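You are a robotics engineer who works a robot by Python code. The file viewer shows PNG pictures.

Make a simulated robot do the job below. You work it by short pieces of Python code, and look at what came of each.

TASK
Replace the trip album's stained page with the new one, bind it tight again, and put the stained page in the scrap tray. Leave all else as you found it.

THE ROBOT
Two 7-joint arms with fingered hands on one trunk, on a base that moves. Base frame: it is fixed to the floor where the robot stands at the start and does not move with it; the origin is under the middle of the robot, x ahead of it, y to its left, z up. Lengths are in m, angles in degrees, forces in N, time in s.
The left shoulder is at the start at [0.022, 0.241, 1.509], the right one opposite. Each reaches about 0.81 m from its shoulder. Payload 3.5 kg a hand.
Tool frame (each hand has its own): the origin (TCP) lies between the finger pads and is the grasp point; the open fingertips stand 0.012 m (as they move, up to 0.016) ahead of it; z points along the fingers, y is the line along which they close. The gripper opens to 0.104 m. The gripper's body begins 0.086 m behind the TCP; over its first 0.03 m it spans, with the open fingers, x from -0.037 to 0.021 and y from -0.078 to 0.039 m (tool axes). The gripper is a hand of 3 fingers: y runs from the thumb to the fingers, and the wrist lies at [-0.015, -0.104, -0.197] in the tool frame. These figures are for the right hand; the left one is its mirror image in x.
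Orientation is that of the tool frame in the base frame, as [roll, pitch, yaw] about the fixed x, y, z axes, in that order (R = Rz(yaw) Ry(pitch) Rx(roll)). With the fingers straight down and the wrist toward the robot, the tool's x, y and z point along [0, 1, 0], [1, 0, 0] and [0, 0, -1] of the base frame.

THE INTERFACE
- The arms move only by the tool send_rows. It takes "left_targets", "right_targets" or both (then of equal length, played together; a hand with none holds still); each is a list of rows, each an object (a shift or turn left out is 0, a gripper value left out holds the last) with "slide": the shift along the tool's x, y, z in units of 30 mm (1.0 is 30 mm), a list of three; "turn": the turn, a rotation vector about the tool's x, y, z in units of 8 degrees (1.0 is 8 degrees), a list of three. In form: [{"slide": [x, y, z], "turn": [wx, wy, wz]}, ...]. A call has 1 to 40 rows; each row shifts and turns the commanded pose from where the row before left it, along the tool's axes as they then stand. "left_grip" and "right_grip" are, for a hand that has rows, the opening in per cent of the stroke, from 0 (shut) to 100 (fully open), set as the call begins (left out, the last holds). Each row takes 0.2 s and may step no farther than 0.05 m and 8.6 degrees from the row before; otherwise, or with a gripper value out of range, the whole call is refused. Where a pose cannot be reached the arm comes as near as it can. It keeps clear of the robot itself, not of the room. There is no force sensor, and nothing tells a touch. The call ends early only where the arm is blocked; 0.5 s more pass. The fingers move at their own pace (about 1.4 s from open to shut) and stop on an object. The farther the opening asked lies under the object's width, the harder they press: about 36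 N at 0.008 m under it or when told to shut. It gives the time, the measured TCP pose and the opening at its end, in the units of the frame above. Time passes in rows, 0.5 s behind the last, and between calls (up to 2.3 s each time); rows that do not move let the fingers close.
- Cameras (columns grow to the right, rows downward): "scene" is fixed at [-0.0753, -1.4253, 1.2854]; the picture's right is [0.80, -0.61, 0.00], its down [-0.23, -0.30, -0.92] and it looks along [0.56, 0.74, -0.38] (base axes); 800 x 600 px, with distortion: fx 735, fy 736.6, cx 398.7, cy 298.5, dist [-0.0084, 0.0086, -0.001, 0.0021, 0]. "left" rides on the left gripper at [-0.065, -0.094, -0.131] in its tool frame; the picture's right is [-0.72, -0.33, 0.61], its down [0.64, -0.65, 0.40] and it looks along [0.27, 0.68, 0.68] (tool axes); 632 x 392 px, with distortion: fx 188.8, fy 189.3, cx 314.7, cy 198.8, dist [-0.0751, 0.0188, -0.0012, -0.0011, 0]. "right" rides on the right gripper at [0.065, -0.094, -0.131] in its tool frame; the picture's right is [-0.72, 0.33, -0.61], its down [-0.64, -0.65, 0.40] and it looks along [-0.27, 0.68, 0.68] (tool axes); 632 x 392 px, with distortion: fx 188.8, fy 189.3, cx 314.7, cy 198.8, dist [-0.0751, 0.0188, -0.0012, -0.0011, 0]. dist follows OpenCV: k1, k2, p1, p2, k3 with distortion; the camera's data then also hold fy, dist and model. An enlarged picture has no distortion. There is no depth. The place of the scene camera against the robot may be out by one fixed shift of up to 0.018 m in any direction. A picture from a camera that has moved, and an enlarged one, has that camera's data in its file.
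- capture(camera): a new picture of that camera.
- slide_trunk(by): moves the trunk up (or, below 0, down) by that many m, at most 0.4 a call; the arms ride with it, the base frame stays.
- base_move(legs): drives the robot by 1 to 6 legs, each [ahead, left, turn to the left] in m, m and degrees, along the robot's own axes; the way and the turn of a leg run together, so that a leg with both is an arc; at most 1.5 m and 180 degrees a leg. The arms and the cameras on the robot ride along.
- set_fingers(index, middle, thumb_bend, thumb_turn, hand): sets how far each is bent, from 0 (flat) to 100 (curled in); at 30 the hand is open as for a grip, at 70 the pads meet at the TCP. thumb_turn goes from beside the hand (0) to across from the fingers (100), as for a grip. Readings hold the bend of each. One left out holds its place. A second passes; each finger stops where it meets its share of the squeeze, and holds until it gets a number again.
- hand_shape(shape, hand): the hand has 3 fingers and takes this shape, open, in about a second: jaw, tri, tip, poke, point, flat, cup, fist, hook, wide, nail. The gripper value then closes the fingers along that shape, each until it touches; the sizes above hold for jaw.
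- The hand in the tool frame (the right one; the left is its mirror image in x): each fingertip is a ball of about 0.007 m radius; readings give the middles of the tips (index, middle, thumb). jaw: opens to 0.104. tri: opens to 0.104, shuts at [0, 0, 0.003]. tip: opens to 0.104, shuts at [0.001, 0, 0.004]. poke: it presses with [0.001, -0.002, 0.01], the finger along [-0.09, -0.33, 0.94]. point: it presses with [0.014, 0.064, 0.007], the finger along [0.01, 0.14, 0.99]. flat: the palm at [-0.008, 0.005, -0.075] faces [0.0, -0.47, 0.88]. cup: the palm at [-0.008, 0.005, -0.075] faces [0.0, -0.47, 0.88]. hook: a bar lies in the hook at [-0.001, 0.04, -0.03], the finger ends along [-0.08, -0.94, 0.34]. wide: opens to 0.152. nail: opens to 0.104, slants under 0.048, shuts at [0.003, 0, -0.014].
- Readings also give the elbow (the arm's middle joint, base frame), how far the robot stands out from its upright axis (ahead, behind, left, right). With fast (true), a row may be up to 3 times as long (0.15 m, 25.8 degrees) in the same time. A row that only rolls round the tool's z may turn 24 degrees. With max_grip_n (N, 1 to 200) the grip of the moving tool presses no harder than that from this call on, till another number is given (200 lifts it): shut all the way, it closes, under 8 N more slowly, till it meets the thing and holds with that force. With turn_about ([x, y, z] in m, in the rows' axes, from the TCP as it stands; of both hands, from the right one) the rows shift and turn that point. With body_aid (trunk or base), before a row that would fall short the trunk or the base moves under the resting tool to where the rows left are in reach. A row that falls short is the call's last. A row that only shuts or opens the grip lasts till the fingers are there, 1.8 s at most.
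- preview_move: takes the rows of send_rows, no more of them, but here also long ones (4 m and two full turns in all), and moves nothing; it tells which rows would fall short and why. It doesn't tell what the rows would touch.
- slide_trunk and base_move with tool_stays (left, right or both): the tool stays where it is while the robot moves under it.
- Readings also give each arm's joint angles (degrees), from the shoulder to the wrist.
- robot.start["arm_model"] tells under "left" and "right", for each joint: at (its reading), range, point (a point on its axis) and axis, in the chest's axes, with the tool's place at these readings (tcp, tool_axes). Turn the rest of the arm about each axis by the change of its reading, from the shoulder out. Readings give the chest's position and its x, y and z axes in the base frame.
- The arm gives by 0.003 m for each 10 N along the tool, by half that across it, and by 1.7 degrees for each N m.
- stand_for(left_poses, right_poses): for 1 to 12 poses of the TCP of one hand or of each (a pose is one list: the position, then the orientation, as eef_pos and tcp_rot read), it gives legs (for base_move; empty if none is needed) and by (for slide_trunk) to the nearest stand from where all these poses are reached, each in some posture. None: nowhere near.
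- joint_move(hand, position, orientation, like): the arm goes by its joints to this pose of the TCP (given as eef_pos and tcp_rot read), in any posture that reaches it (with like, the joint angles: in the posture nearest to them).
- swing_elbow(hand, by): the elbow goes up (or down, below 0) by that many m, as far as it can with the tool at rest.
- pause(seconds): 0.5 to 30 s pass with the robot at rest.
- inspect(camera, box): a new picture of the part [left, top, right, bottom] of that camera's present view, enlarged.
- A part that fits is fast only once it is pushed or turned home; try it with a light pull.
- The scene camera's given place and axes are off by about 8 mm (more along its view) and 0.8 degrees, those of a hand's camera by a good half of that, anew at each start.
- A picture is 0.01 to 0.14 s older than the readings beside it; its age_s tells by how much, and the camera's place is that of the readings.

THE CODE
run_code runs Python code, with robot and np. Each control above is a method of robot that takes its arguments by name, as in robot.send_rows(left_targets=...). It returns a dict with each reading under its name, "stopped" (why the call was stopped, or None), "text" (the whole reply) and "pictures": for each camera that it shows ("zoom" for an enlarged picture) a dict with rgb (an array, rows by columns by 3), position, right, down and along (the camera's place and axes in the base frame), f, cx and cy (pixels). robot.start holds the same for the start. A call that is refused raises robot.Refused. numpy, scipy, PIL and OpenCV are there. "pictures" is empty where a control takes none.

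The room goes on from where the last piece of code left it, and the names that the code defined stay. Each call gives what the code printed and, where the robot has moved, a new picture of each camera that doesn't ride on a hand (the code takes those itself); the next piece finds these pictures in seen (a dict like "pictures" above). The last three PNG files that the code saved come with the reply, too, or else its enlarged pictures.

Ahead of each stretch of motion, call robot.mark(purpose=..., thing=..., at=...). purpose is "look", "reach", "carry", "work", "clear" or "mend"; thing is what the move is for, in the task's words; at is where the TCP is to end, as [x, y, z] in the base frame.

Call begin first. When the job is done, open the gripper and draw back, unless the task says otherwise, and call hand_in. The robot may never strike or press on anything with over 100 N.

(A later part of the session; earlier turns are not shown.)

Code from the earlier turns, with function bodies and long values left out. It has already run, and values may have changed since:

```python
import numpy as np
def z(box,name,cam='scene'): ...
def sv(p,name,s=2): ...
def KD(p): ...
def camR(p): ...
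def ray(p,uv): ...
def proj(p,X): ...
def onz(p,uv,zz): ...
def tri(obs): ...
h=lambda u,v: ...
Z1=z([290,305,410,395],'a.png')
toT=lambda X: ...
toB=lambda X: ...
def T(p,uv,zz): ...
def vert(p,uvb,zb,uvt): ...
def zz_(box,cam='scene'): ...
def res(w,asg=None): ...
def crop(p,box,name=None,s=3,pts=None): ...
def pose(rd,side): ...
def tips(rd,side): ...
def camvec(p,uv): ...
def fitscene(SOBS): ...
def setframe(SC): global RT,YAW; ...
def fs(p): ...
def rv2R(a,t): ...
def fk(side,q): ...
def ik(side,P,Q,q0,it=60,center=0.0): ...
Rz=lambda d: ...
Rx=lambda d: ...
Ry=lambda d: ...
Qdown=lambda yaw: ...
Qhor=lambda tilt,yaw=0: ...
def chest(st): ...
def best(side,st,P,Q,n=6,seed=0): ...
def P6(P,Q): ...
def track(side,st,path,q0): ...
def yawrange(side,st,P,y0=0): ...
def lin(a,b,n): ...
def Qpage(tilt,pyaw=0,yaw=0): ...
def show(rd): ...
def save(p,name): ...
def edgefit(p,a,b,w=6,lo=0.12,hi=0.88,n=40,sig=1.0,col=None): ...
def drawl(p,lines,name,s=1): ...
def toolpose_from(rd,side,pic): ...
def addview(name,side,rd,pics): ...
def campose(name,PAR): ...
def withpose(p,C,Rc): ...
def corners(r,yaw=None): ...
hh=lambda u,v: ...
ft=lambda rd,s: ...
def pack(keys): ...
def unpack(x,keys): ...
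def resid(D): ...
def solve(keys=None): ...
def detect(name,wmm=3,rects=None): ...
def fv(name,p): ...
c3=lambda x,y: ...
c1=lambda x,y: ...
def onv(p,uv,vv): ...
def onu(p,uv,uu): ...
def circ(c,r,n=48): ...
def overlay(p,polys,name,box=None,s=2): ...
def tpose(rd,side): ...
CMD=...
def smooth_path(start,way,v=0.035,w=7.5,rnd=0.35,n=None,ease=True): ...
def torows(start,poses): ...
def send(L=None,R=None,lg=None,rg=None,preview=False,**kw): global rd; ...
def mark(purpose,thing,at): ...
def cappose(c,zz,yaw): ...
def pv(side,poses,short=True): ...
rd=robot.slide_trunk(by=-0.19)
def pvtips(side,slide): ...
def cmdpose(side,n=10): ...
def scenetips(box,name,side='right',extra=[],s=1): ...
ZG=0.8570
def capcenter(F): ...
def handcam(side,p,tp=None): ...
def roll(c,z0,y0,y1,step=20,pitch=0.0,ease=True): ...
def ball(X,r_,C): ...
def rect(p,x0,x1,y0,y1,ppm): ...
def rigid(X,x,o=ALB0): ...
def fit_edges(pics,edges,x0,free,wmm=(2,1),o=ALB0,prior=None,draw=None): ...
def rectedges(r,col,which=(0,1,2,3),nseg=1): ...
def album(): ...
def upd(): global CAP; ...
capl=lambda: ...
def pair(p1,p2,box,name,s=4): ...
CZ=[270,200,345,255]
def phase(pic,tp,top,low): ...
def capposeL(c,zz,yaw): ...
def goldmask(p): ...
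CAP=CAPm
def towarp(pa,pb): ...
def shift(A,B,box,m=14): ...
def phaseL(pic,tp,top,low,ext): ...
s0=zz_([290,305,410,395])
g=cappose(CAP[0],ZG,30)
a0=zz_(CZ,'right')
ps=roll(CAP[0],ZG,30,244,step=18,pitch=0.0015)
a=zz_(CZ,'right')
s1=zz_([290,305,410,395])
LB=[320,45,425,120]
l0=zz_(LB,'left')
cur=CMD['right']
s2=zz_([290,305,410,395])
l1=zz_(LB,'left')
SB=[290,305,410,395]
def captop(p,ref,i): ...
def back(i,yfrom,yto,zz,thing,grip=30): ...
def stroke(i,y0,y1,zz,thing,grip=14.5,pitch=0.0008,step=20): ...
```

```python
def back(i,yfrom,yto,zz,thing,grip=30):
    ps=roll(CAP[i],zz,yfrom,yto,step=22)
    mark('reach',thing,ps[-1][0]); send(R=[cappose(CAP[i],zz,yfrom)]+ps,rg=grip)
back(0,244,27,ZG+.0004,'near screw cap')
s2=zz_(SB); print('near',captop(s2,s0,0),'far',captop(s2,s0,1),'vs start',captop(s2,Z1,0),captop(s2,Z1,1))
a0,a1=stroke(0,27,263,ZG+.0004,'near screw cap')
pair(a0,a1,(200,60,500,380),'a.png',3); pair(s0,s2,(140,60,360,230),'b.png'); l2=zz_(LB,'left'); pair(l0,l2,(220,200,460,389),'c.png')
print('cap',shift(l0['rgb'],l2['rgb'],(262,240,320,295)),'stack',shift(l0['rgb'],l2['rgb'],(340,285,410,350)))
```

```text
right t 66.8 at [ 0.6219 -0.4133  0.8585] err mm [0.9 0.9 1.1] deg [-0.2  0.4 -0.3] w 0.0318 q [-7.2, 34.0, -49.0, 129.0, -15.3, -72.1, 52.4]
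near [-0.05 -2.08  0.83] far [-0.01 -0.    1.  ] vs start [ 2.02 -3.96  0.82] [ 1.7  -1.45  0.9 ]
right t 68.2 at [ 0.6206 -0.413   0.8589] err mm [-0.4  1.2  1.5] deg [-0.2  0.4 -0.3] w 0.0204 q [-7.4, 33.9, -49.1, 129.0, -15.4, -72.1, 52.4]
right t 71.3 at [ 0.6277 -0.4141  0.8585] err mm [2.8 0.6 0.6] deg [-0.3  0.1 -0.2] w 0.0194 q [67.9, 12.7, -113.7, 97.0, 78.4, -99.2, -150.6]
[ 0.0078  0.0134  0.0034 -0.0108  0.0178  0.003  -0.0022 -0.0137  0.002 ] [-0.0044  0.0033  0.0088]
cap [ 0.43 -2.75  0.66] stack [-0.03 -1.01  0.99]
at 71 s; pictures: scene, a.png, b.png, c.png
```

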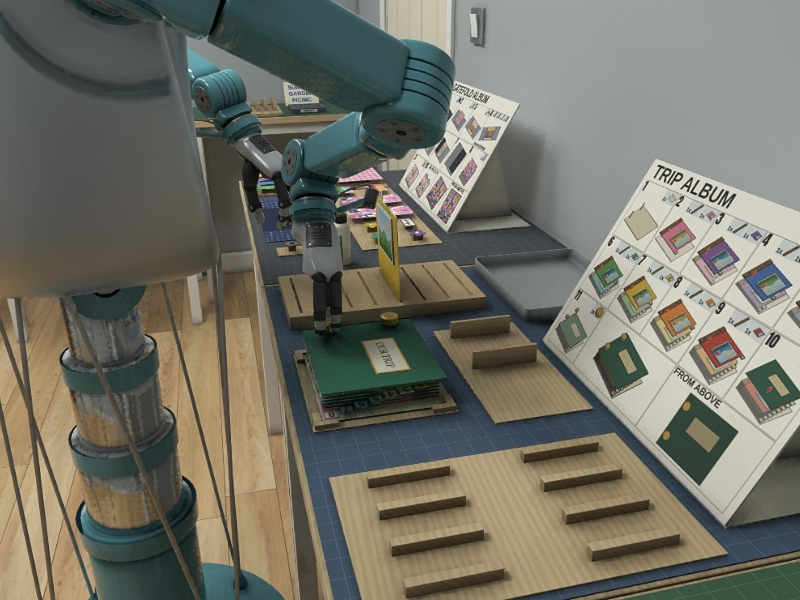

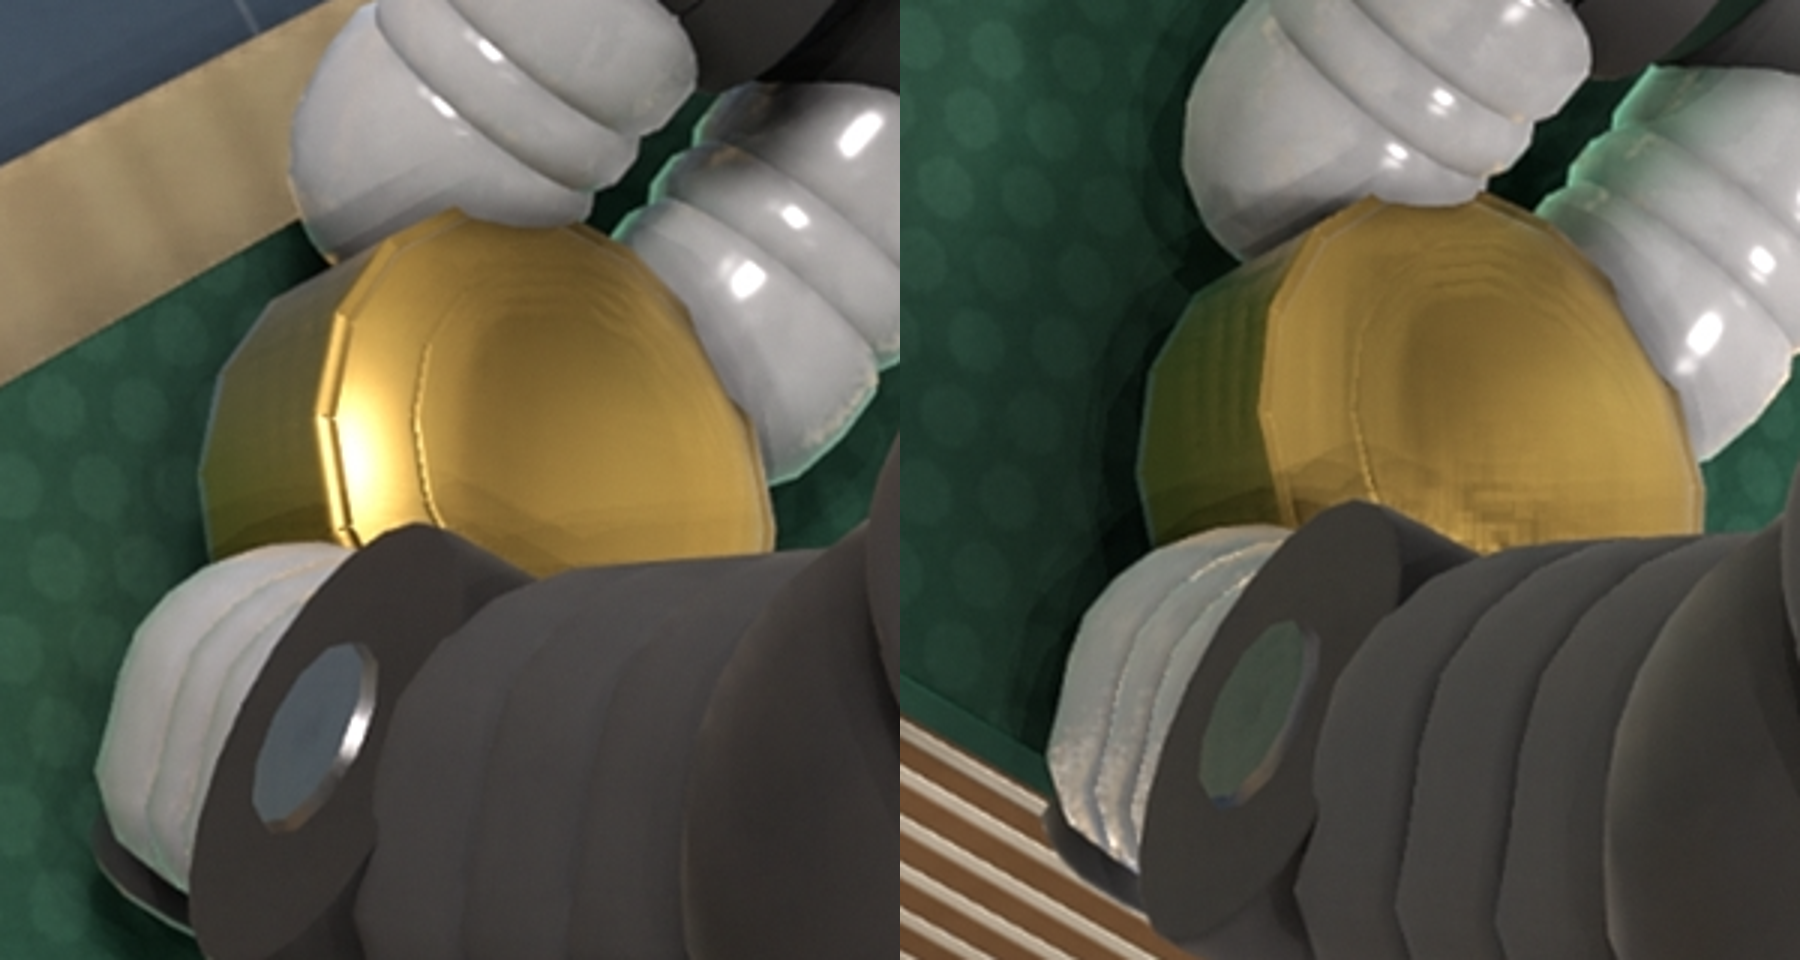

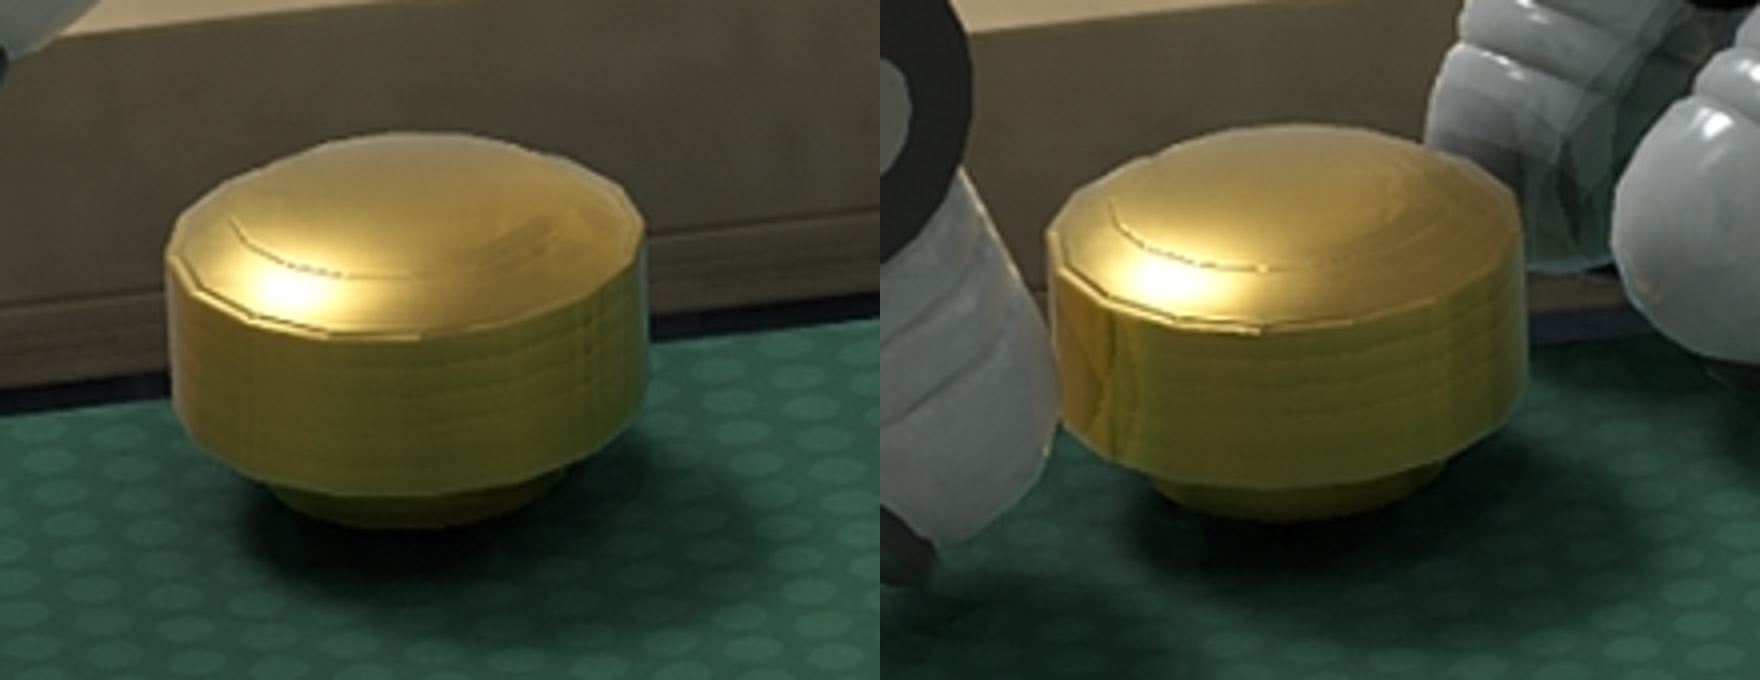

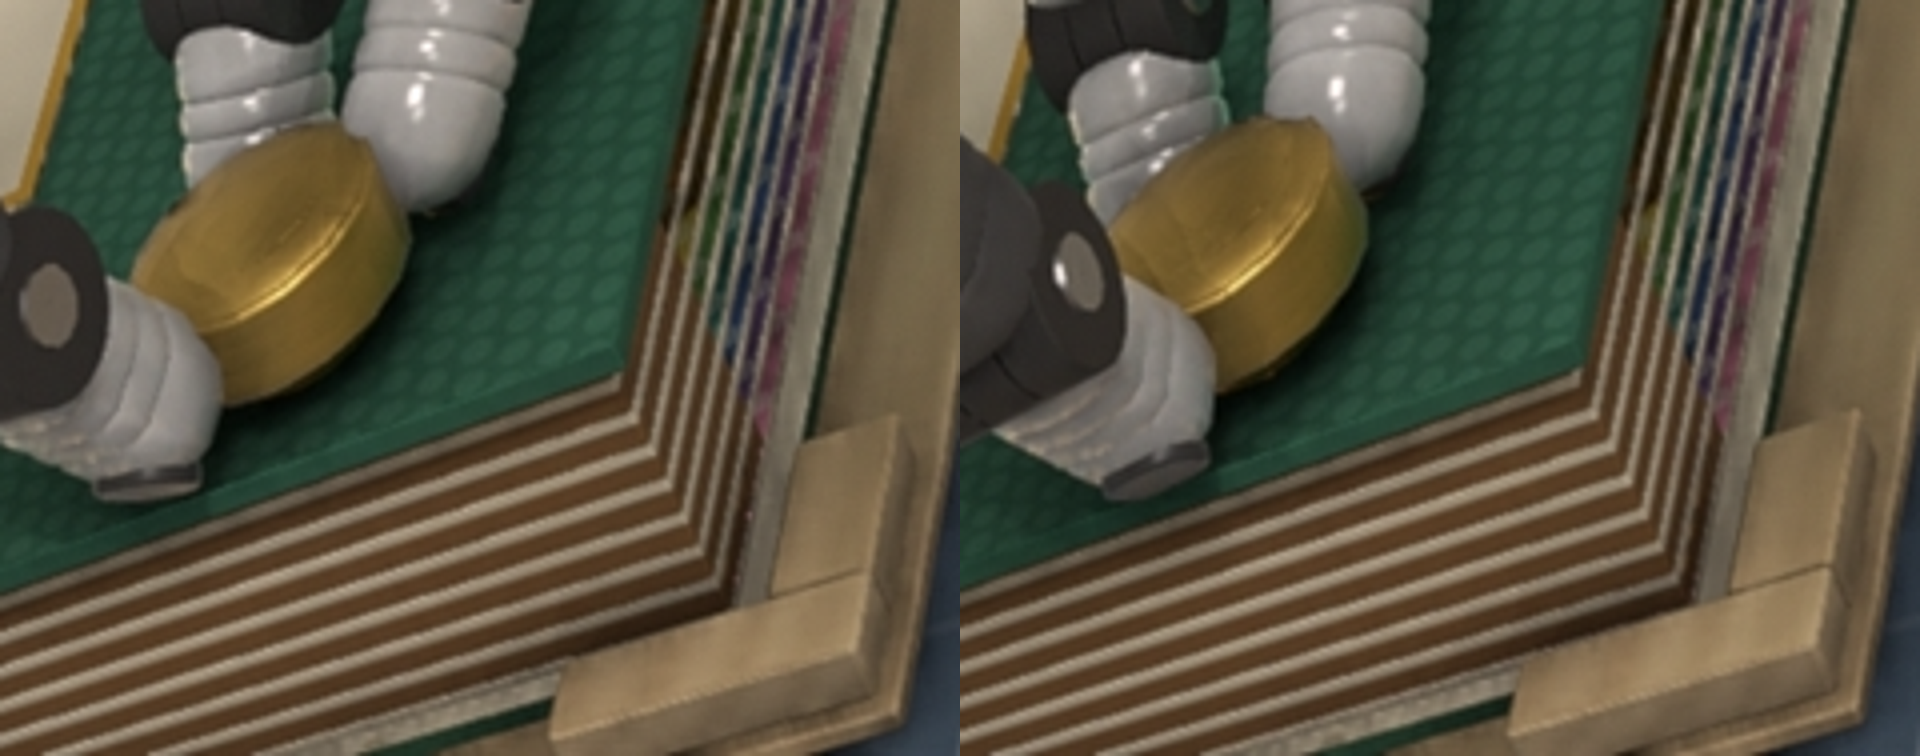

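```python
def rise(la,lb,i=0):
    box=[(268,243,312,285),(85,320,125,360)][i]
    c=shift(la['rgb'],lb['rgb'],box,m=18); s=shift(la['rgb'],lb['rgb'],(340,285,410,350)); return c,s
cur=CMD['right']
mark('work','near screw cap',cur[0]+[0,0,.002])
send(R=[(cur[0]+[0,0,d],cur[1]) for d in (.001,.002)])
l3=zz_(LB,'left'); c,s_=rise(l2,l3); print(c,s_)
free=np.linalg.norm((c-s_)[:2])>2.5
if not free:
    zz=ZG+.0009
    back(0,263,27,zz,'near screw cap')
    s3=zz_(SB); print('near',captop(s3,s0,0),'far',captop(s3,s0,1))
    a0,a1=stroke(0,27,263,zz,'near screw cap',pitch=0.004)
    l4=zz_(LB,'left'); print(rise(l2,l4)); pair(l2,l4,(220,200,460,389),'b.png'); pair(a0,a1,(200,60,500,380),'a.png',3)
else: pair(l2,l3,(220,200,460,389),'b.png')
```

```text
right t 72.0 at [ 0.6264 -0.4143  0.8596] err mm [ 1.5  0.5 -0.3] deg [-0.4  0.  -0.1] w 0.0194 q [67.9, 12.6, -113.7, 97.1, 78.4, -99.4, -150.4]
[ 1.52 -0.33  0.92] [1.21 0.47 0.94]
right t 75.0 at [ 0.6213 -0.4128  0.8594] err mm [0.3 1.4 1.5] deg [-0.   0.4 -0.4] w 0.0316 q [-3.3, 36.6, -53.5, 129.2, -14.8, -73.3, 57.0]
near [-0.49 -4.2   0.83] far [-0.2   0.01  0.99]
right t 76.3 at [ 0.6193 -0.4131  0.8575] err mm [-1.7  1.  -0.4] deg [-0.3  0.5 -0.2] w 0.0197 q [-3.4, 36.5, -53.7, 129.1, -15.0, -73.3, 56.9]
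right t 79.5 at [ 0.6266 -0.4148  0.8604] err mm [ 1.6  0.  -0.1] deg [-0.3  0.2 -0.3] w 0.0176 q [67.2, 13.3, -112.7, 97.4, 77.7, -99.9, -150.6]
[ 0.0063  0.014   0.0043 -0.0114  0.0174  0.0031 -0.0017 -0.0144  0.0022] [-0.0051  0.0026  0.0091]
(array([ 1.19, -0.74,  0.96]), array([0.89, 0.83, 0.98]))
at 80 s; pictures: scene, b.png, a.png
```

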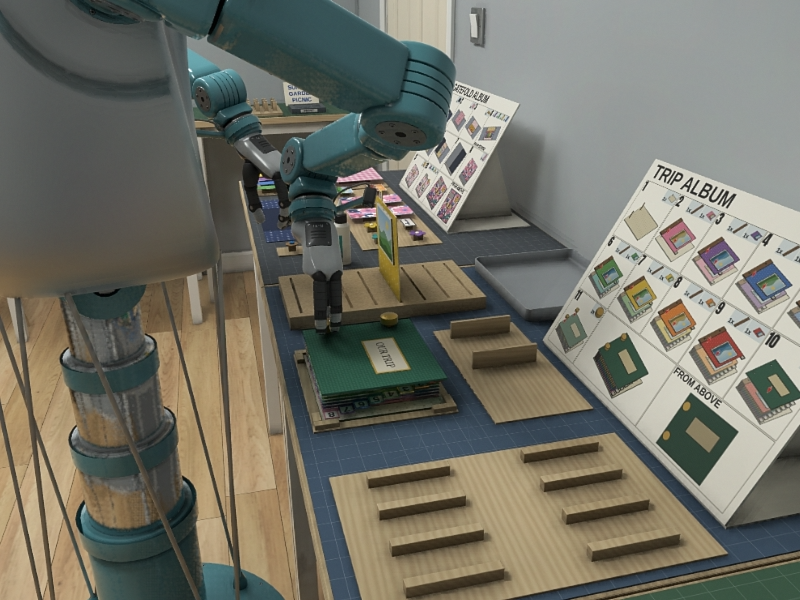

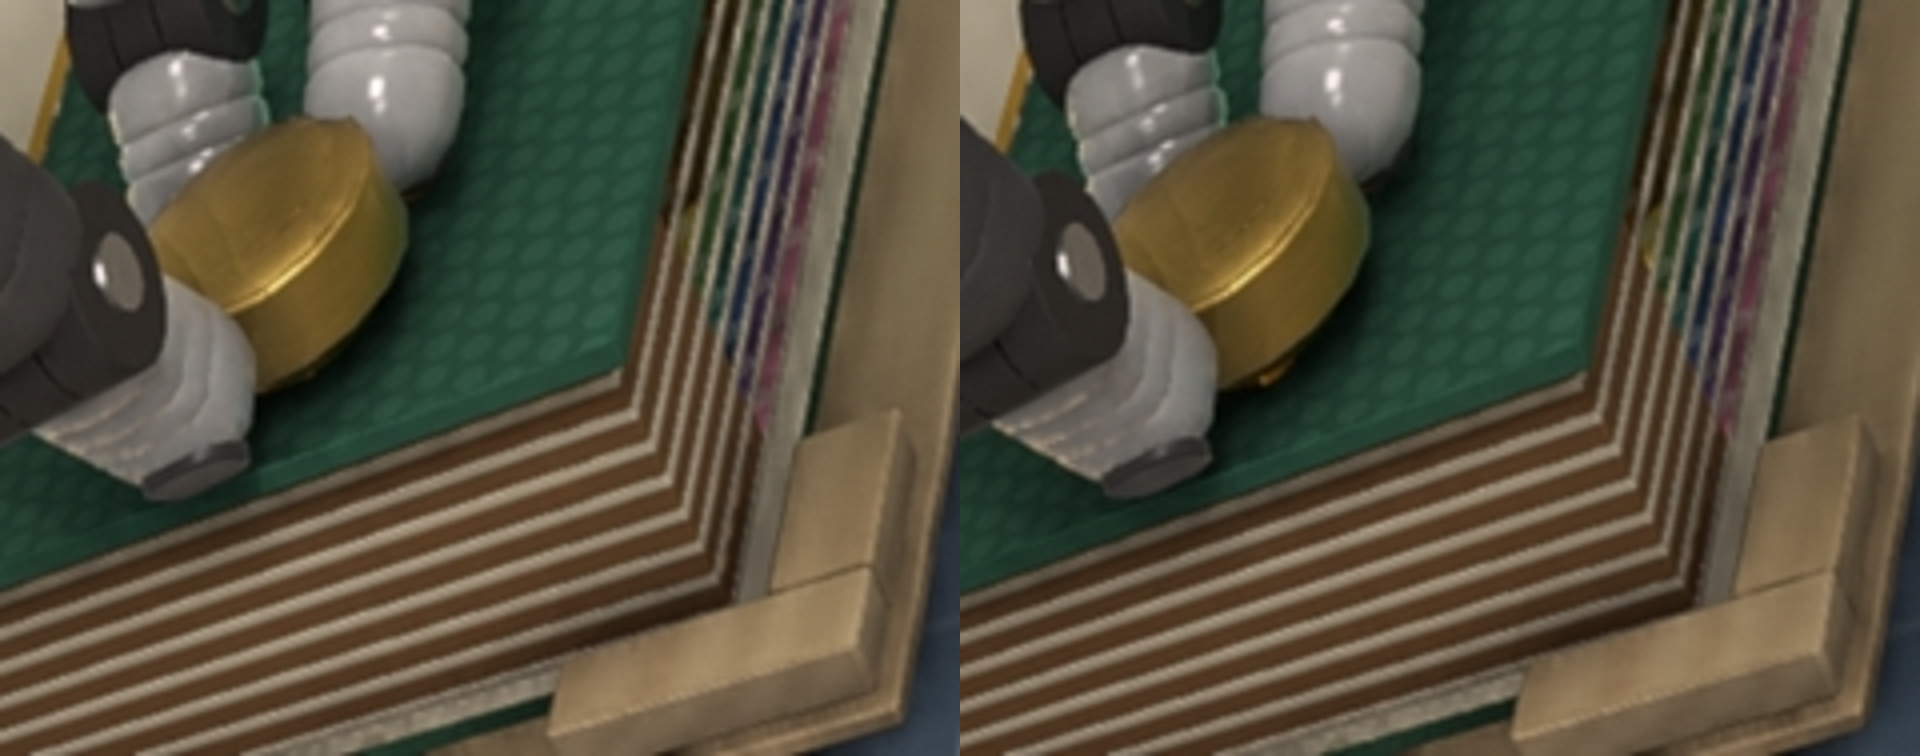

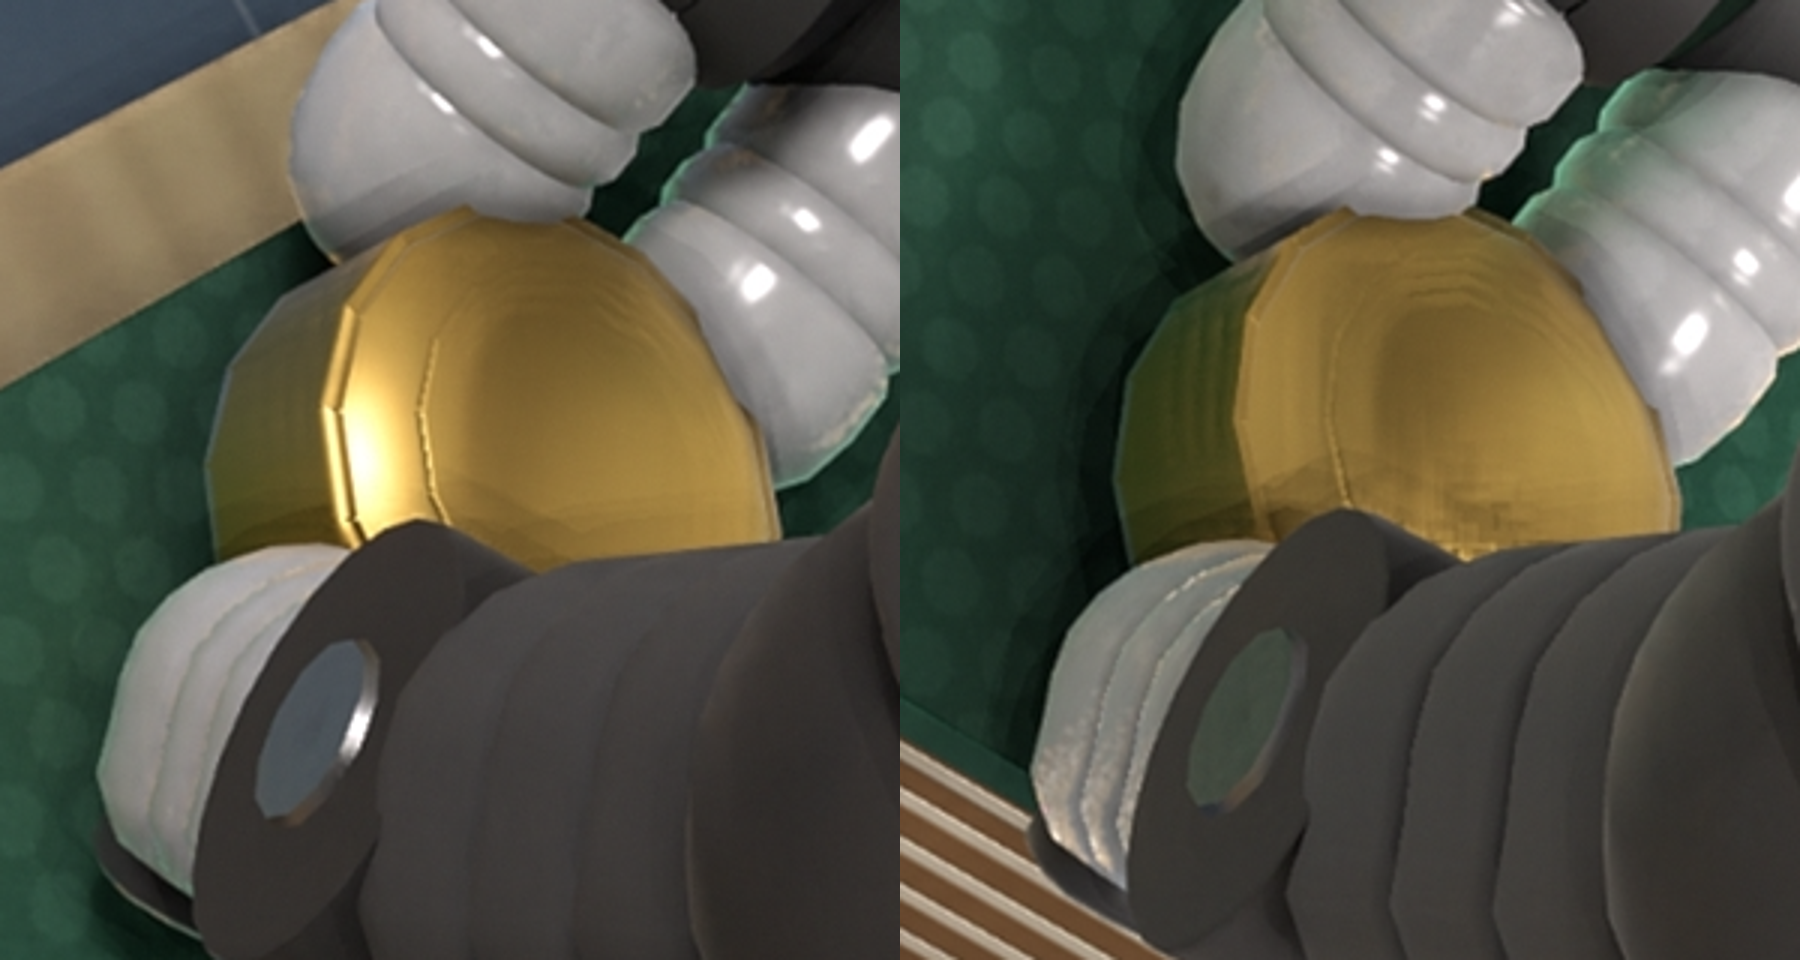

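```python
OFF=np.array([-0.0028,0.001,0])
turned=34+214+236+236; lprev=l4
for k in range(2):
    zz=ZG+turned/360*0.0008-0.0003
    back(0,263,27,zz,'near screw cap')
    s3=zz_(SB); print('turned',turned,'near',captop(s3,s0,0),'far',captop(s3,s0,1))
    a0,a1=stroke(0,27,263,zz,'near screw cap',pitch=0.004,step=21); turned+=236
    ln=zz_(LB,'left'); c,s_=rise(lprev,ln); print(turned,c-s_)
    pair(lprev,ln,(220,200,460,389),'b.png'); pair(a0,a1,(200,60,500,380),'a.png',3); lprev=ln
    if np.linalg.norm((c-s_)[:2])>2.8 or np.linalg.norm((c-s_)[:2])<0.8: break
```

```text
right t 82.7 at [ 0.6204 -0.4106  0.8576] err mm [-0.3  2.9 -0.7] deg [-0.   0.4 -0.2] w 0.0317 q [-4.7, 35.5, -52.0, 128.9, -15.0, -72.8, 55.3]
turned 720 near [-0.87 -6.45  0.74] far [-0.05 -0.    1.  ]
right t 83.9 at [ 0.6188 -0.4118  0.8576] err mm [-1.8  1.7 -0.7] deg [-0.2  0.4 -0.1] w 0.0173 q [-4.7, 35.4, -52.2, 128.8, -15.2, -72.8, 55.2]
right t 87.0 at [ 0.6261 -0.4144  0.8595] err mm [ 0.4  0.4 -1.4] deg [-0.6  0.1 -0.1] w 0.0169 q [67.1, 13.2, -112.7, 97.1, 77.6, -100.2, -150.7]
[ 0.0067  0.0128  0.0026 -0.0107  0.0171  0.0043  0.0003 -0.0149  0.0022] [-0.0053  0.0018  0.0093]
956 [-3.04  1.   -0.11]
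at 87 s; pictures: scene, b.png, a.png
```

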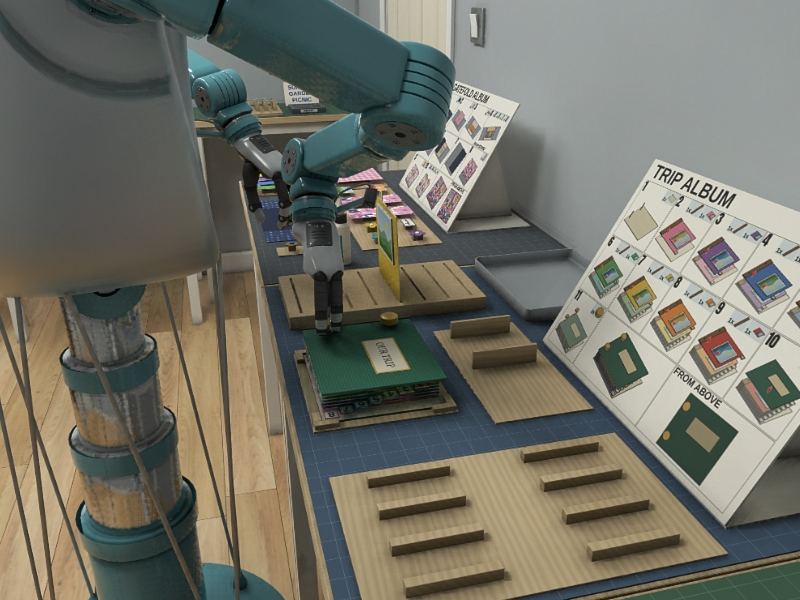

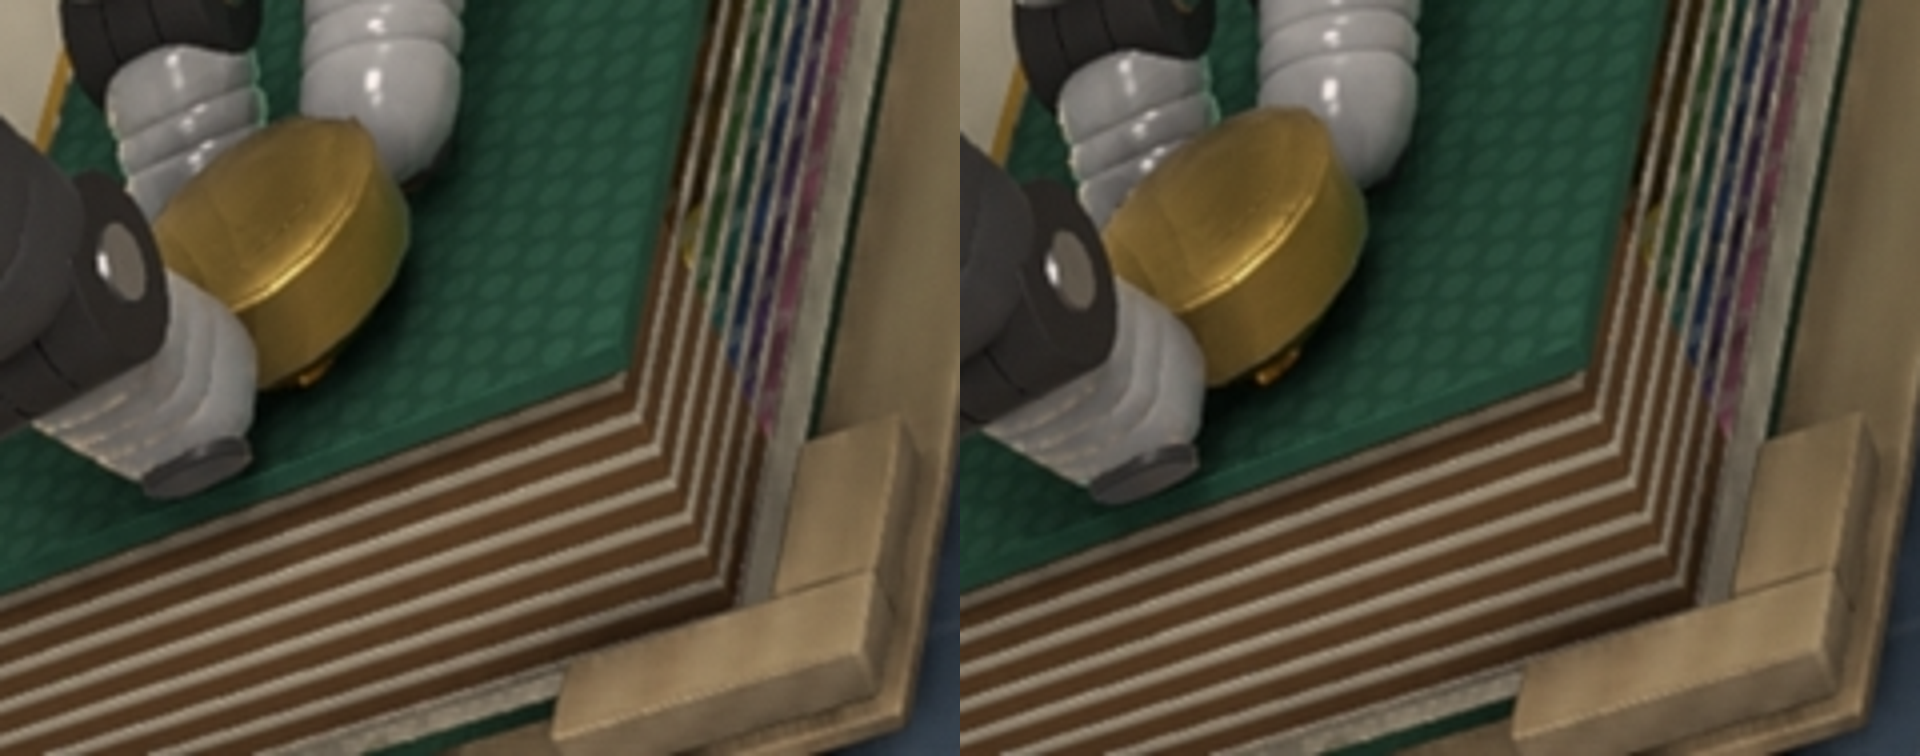

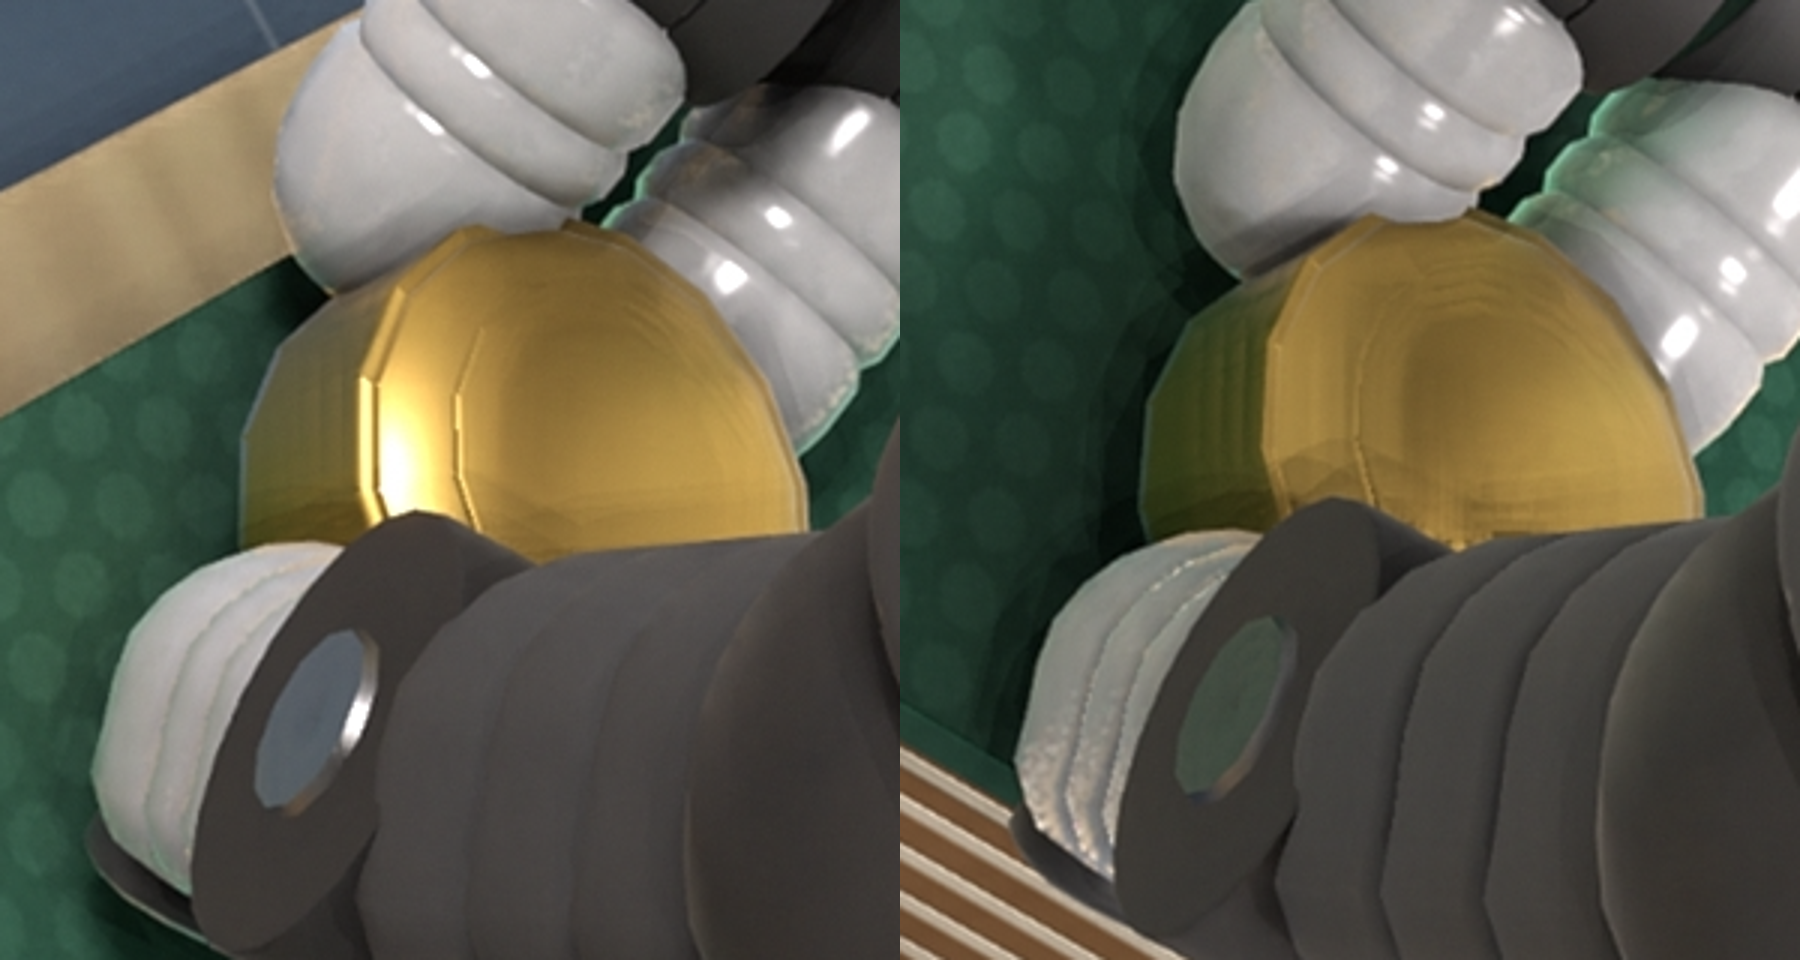

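```python
cur=CMD['right']
mark('work','near screw cap',cur[0]+[0,0,.003])
send(R=[(cur[0]+[0,0,d],cur[1]) for d in (.001,.002,.003)])
ln=zz_(LB,'left'); print(rise(lprev,ln)); pair(lprev,ln,(220,200,460,389),'b.png')
```

```text
right t 88.2 at [ 0.6268 -0.4136  0.8613] err mm [ 1.1  1.2 -2.6] deg [-0.6 -0.  -0.1] w 0.0169 q [67.2, 13.1, -112.6, 97.2, 77.7, -100.4, -150.6]
(array([-0.02, -2.11,  0.96]), array([ 0.72, -2.38,  0.93]))
at 88 s; pictures: scene, b.png
```

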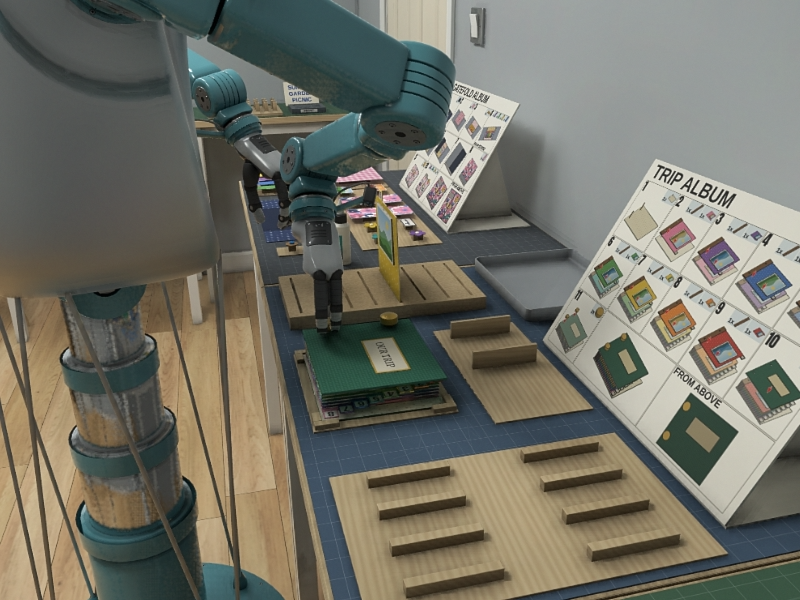

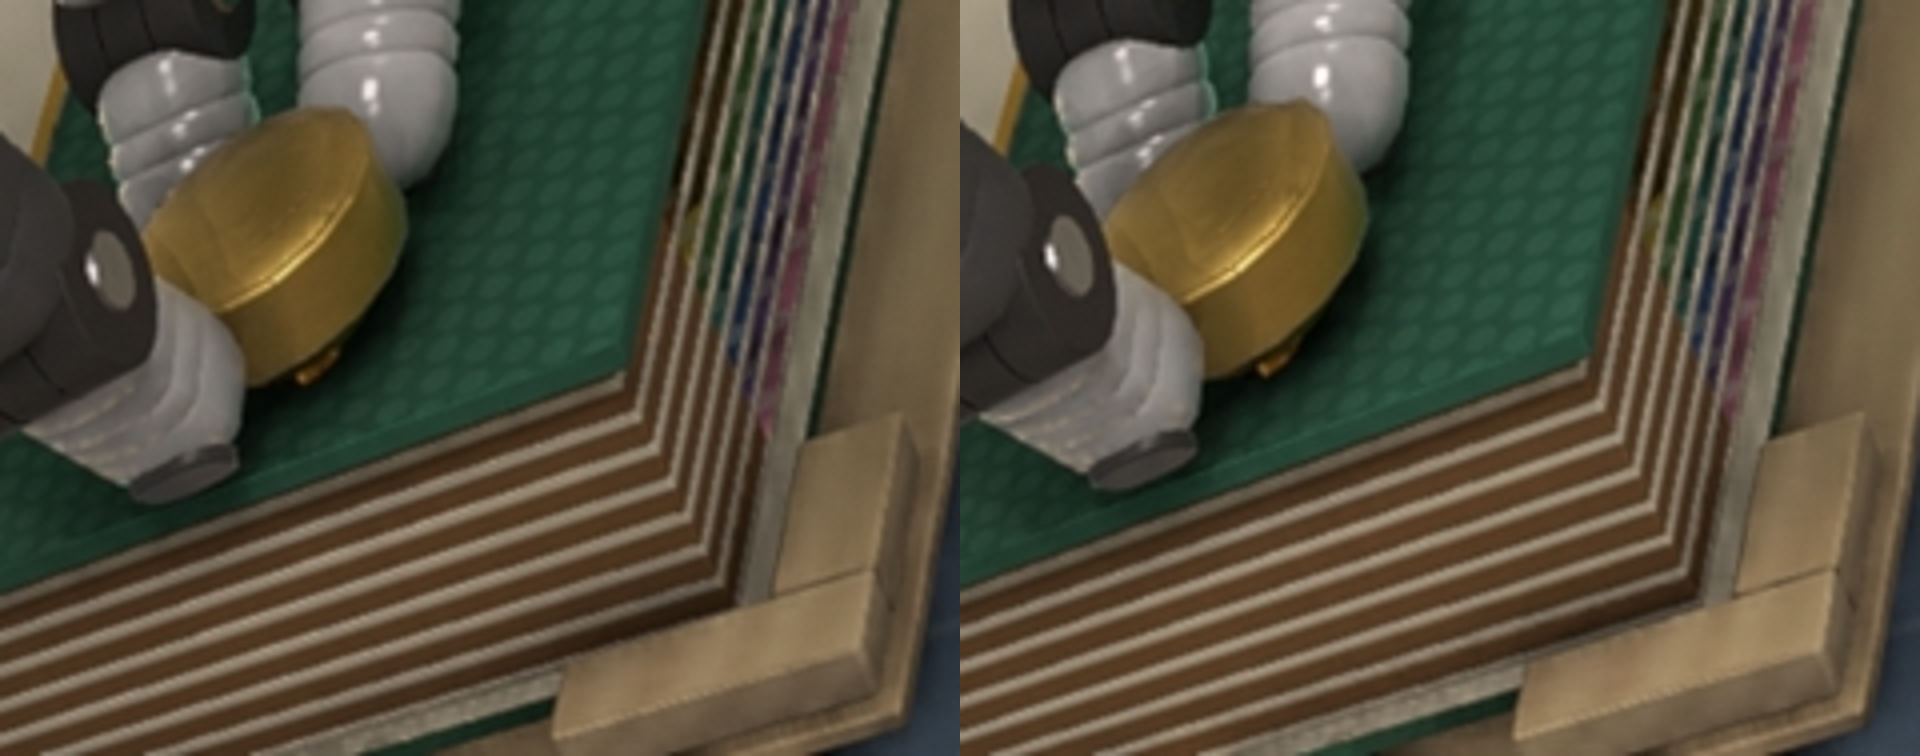

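```python
def rimoff(p):
    e=edgefit(p,(298,291),(319,266),w=9,col=(-1,0,.3))
    c=edgefit(p,(300,326),(370,297),w=5,col=(1,-.6,0))
    if e is None or c is None: return None
    n=np.array([.6,.8]); return round(float((c[0].mean(0)-e[0].mean(0))@n),2),e[0].mean(0).round(1),c[0].mean(0).round(1)
for p in [l0,l2,l4,lprev,ln]: print(rimoff(p))
for k in range(2):
    zz=ZG+turned/360*0.0008
    back(0,263,27,zz,'near screw cap')
    s3=zz_(SB); print('turned',turned,'near',captop(s3,s0,0),'far',captop(s3,s0,1))
    a0,a1=stroke(0,27,263,zz,'near screw cap',pitch=0.004,step=21); turned+=236
    ln=zz_(LB,'left'); c,s_=rise(lprev,ln); print(turned,c-s_,rimoff(ln))
    pair(lprev,ln,(220,200,460,389),'b.png'); pair(a0,a1,(200,60,500,380),'a.png',3); lprev=ln
    if np.linalg.norm((c-s_)[:2])>3.5 or np.linalg.norm((c-s_)[:2])<0.8: break
```

```text
(35.41, array([310.9, 280.5]), array([333.5, 307.9]))
(38.31, array([309.5, 279.3]), array([339.4, 304.8]))
(37.24, array([310.1, 279. ]), array([333.5, 308. ]))
(38.38, array([309. , 278.1]), array([333.5, 307.8]))
(43.48, array([306.9, 278.4]), array([326.5, 318. ]))
right t 91.3 at [ 0.6209 -0.4128  0.8587] err mm [ 0.3  0.6 -0.4] deg [ 0.1  0.5 -0.2] w 0.0313 q [-5.2, 35.6, -51.4, 129.2, -14.9, -72.5, 54.8]
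turned 956 near [-2.72 -8.37  0.78] far [-1.93  0.18  0.97]
right t 92.7 at [ 0.6193 -0.4136  0.8585] err mm [-1.4 -0.1 -0.6] deg [-0.2  0.4  0.2] w 0.0179 q [-5.2, 35.5, -51.6, 129.1, -15.1, -72.6, 54.6]
right t 95.9 at [ 0.6276 -0.4146  0.8607] err mm [ 1.9  0.2 -1. ] deg [-0.   0.4 -0.3] w 0.0166 q [67.6, 13.2, -113.2, 97.3, 78.1, -99.3, -150.7]
[ 0.0059  0.0143  0.0042 -0.0113  0.0179  0.0047 -0.001  -0.015   0.0025] [-0.0056  0.0023  0.0096]
1192 [ 0.95 -2.11 -0.11] (40.54, array([310.8, 275. ]), array([338. , 305.3]))
right t 99.1 at [ 0.621  -0.4114  0.8605] err mm [0.4 2.1 0.9] deg [ 0.3  0.5 -0.3] w 0.0316 q [-3.3, 36.6, -53.6, 129.2, -14.7, -73.0, 57.1]
turned 1192 near [ -0.63 -10.82   0.75] far [-0.08  0.08  0.99]
right t 100.4 at [ 0.6196 -0.4113  0.8584] err mm [-1.1  2.2 -1.2] deg [ 0.1  0.4 -0.1] w 0.017 q [-3.4, 36.5, -53.8, 129.2, -15.0, -73.1, 56.9]
right t 103.6 at [ 0.627  -0.4157  0.8603] err mm [ 1.3 -0.8 -2. ] deg [-0.3  0.2 -0.1] w 0.0179 q [67.3, 13.5, -112.6, 97.6, 77.6, -100.1, -150.9]
[ 0.0055  0.0132  0.0032 -0.0124  0.0176  0.0042 -0.0009 -0.0155  0.0018] [-0.0068  0.0017  0.0099]
1428 [-2.12  0.26 -0.17] (41.06, array([308.7, 276.2]), array([338.7, 305. ]))
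at 104 s; pictures: scene, b.png, a.png
```

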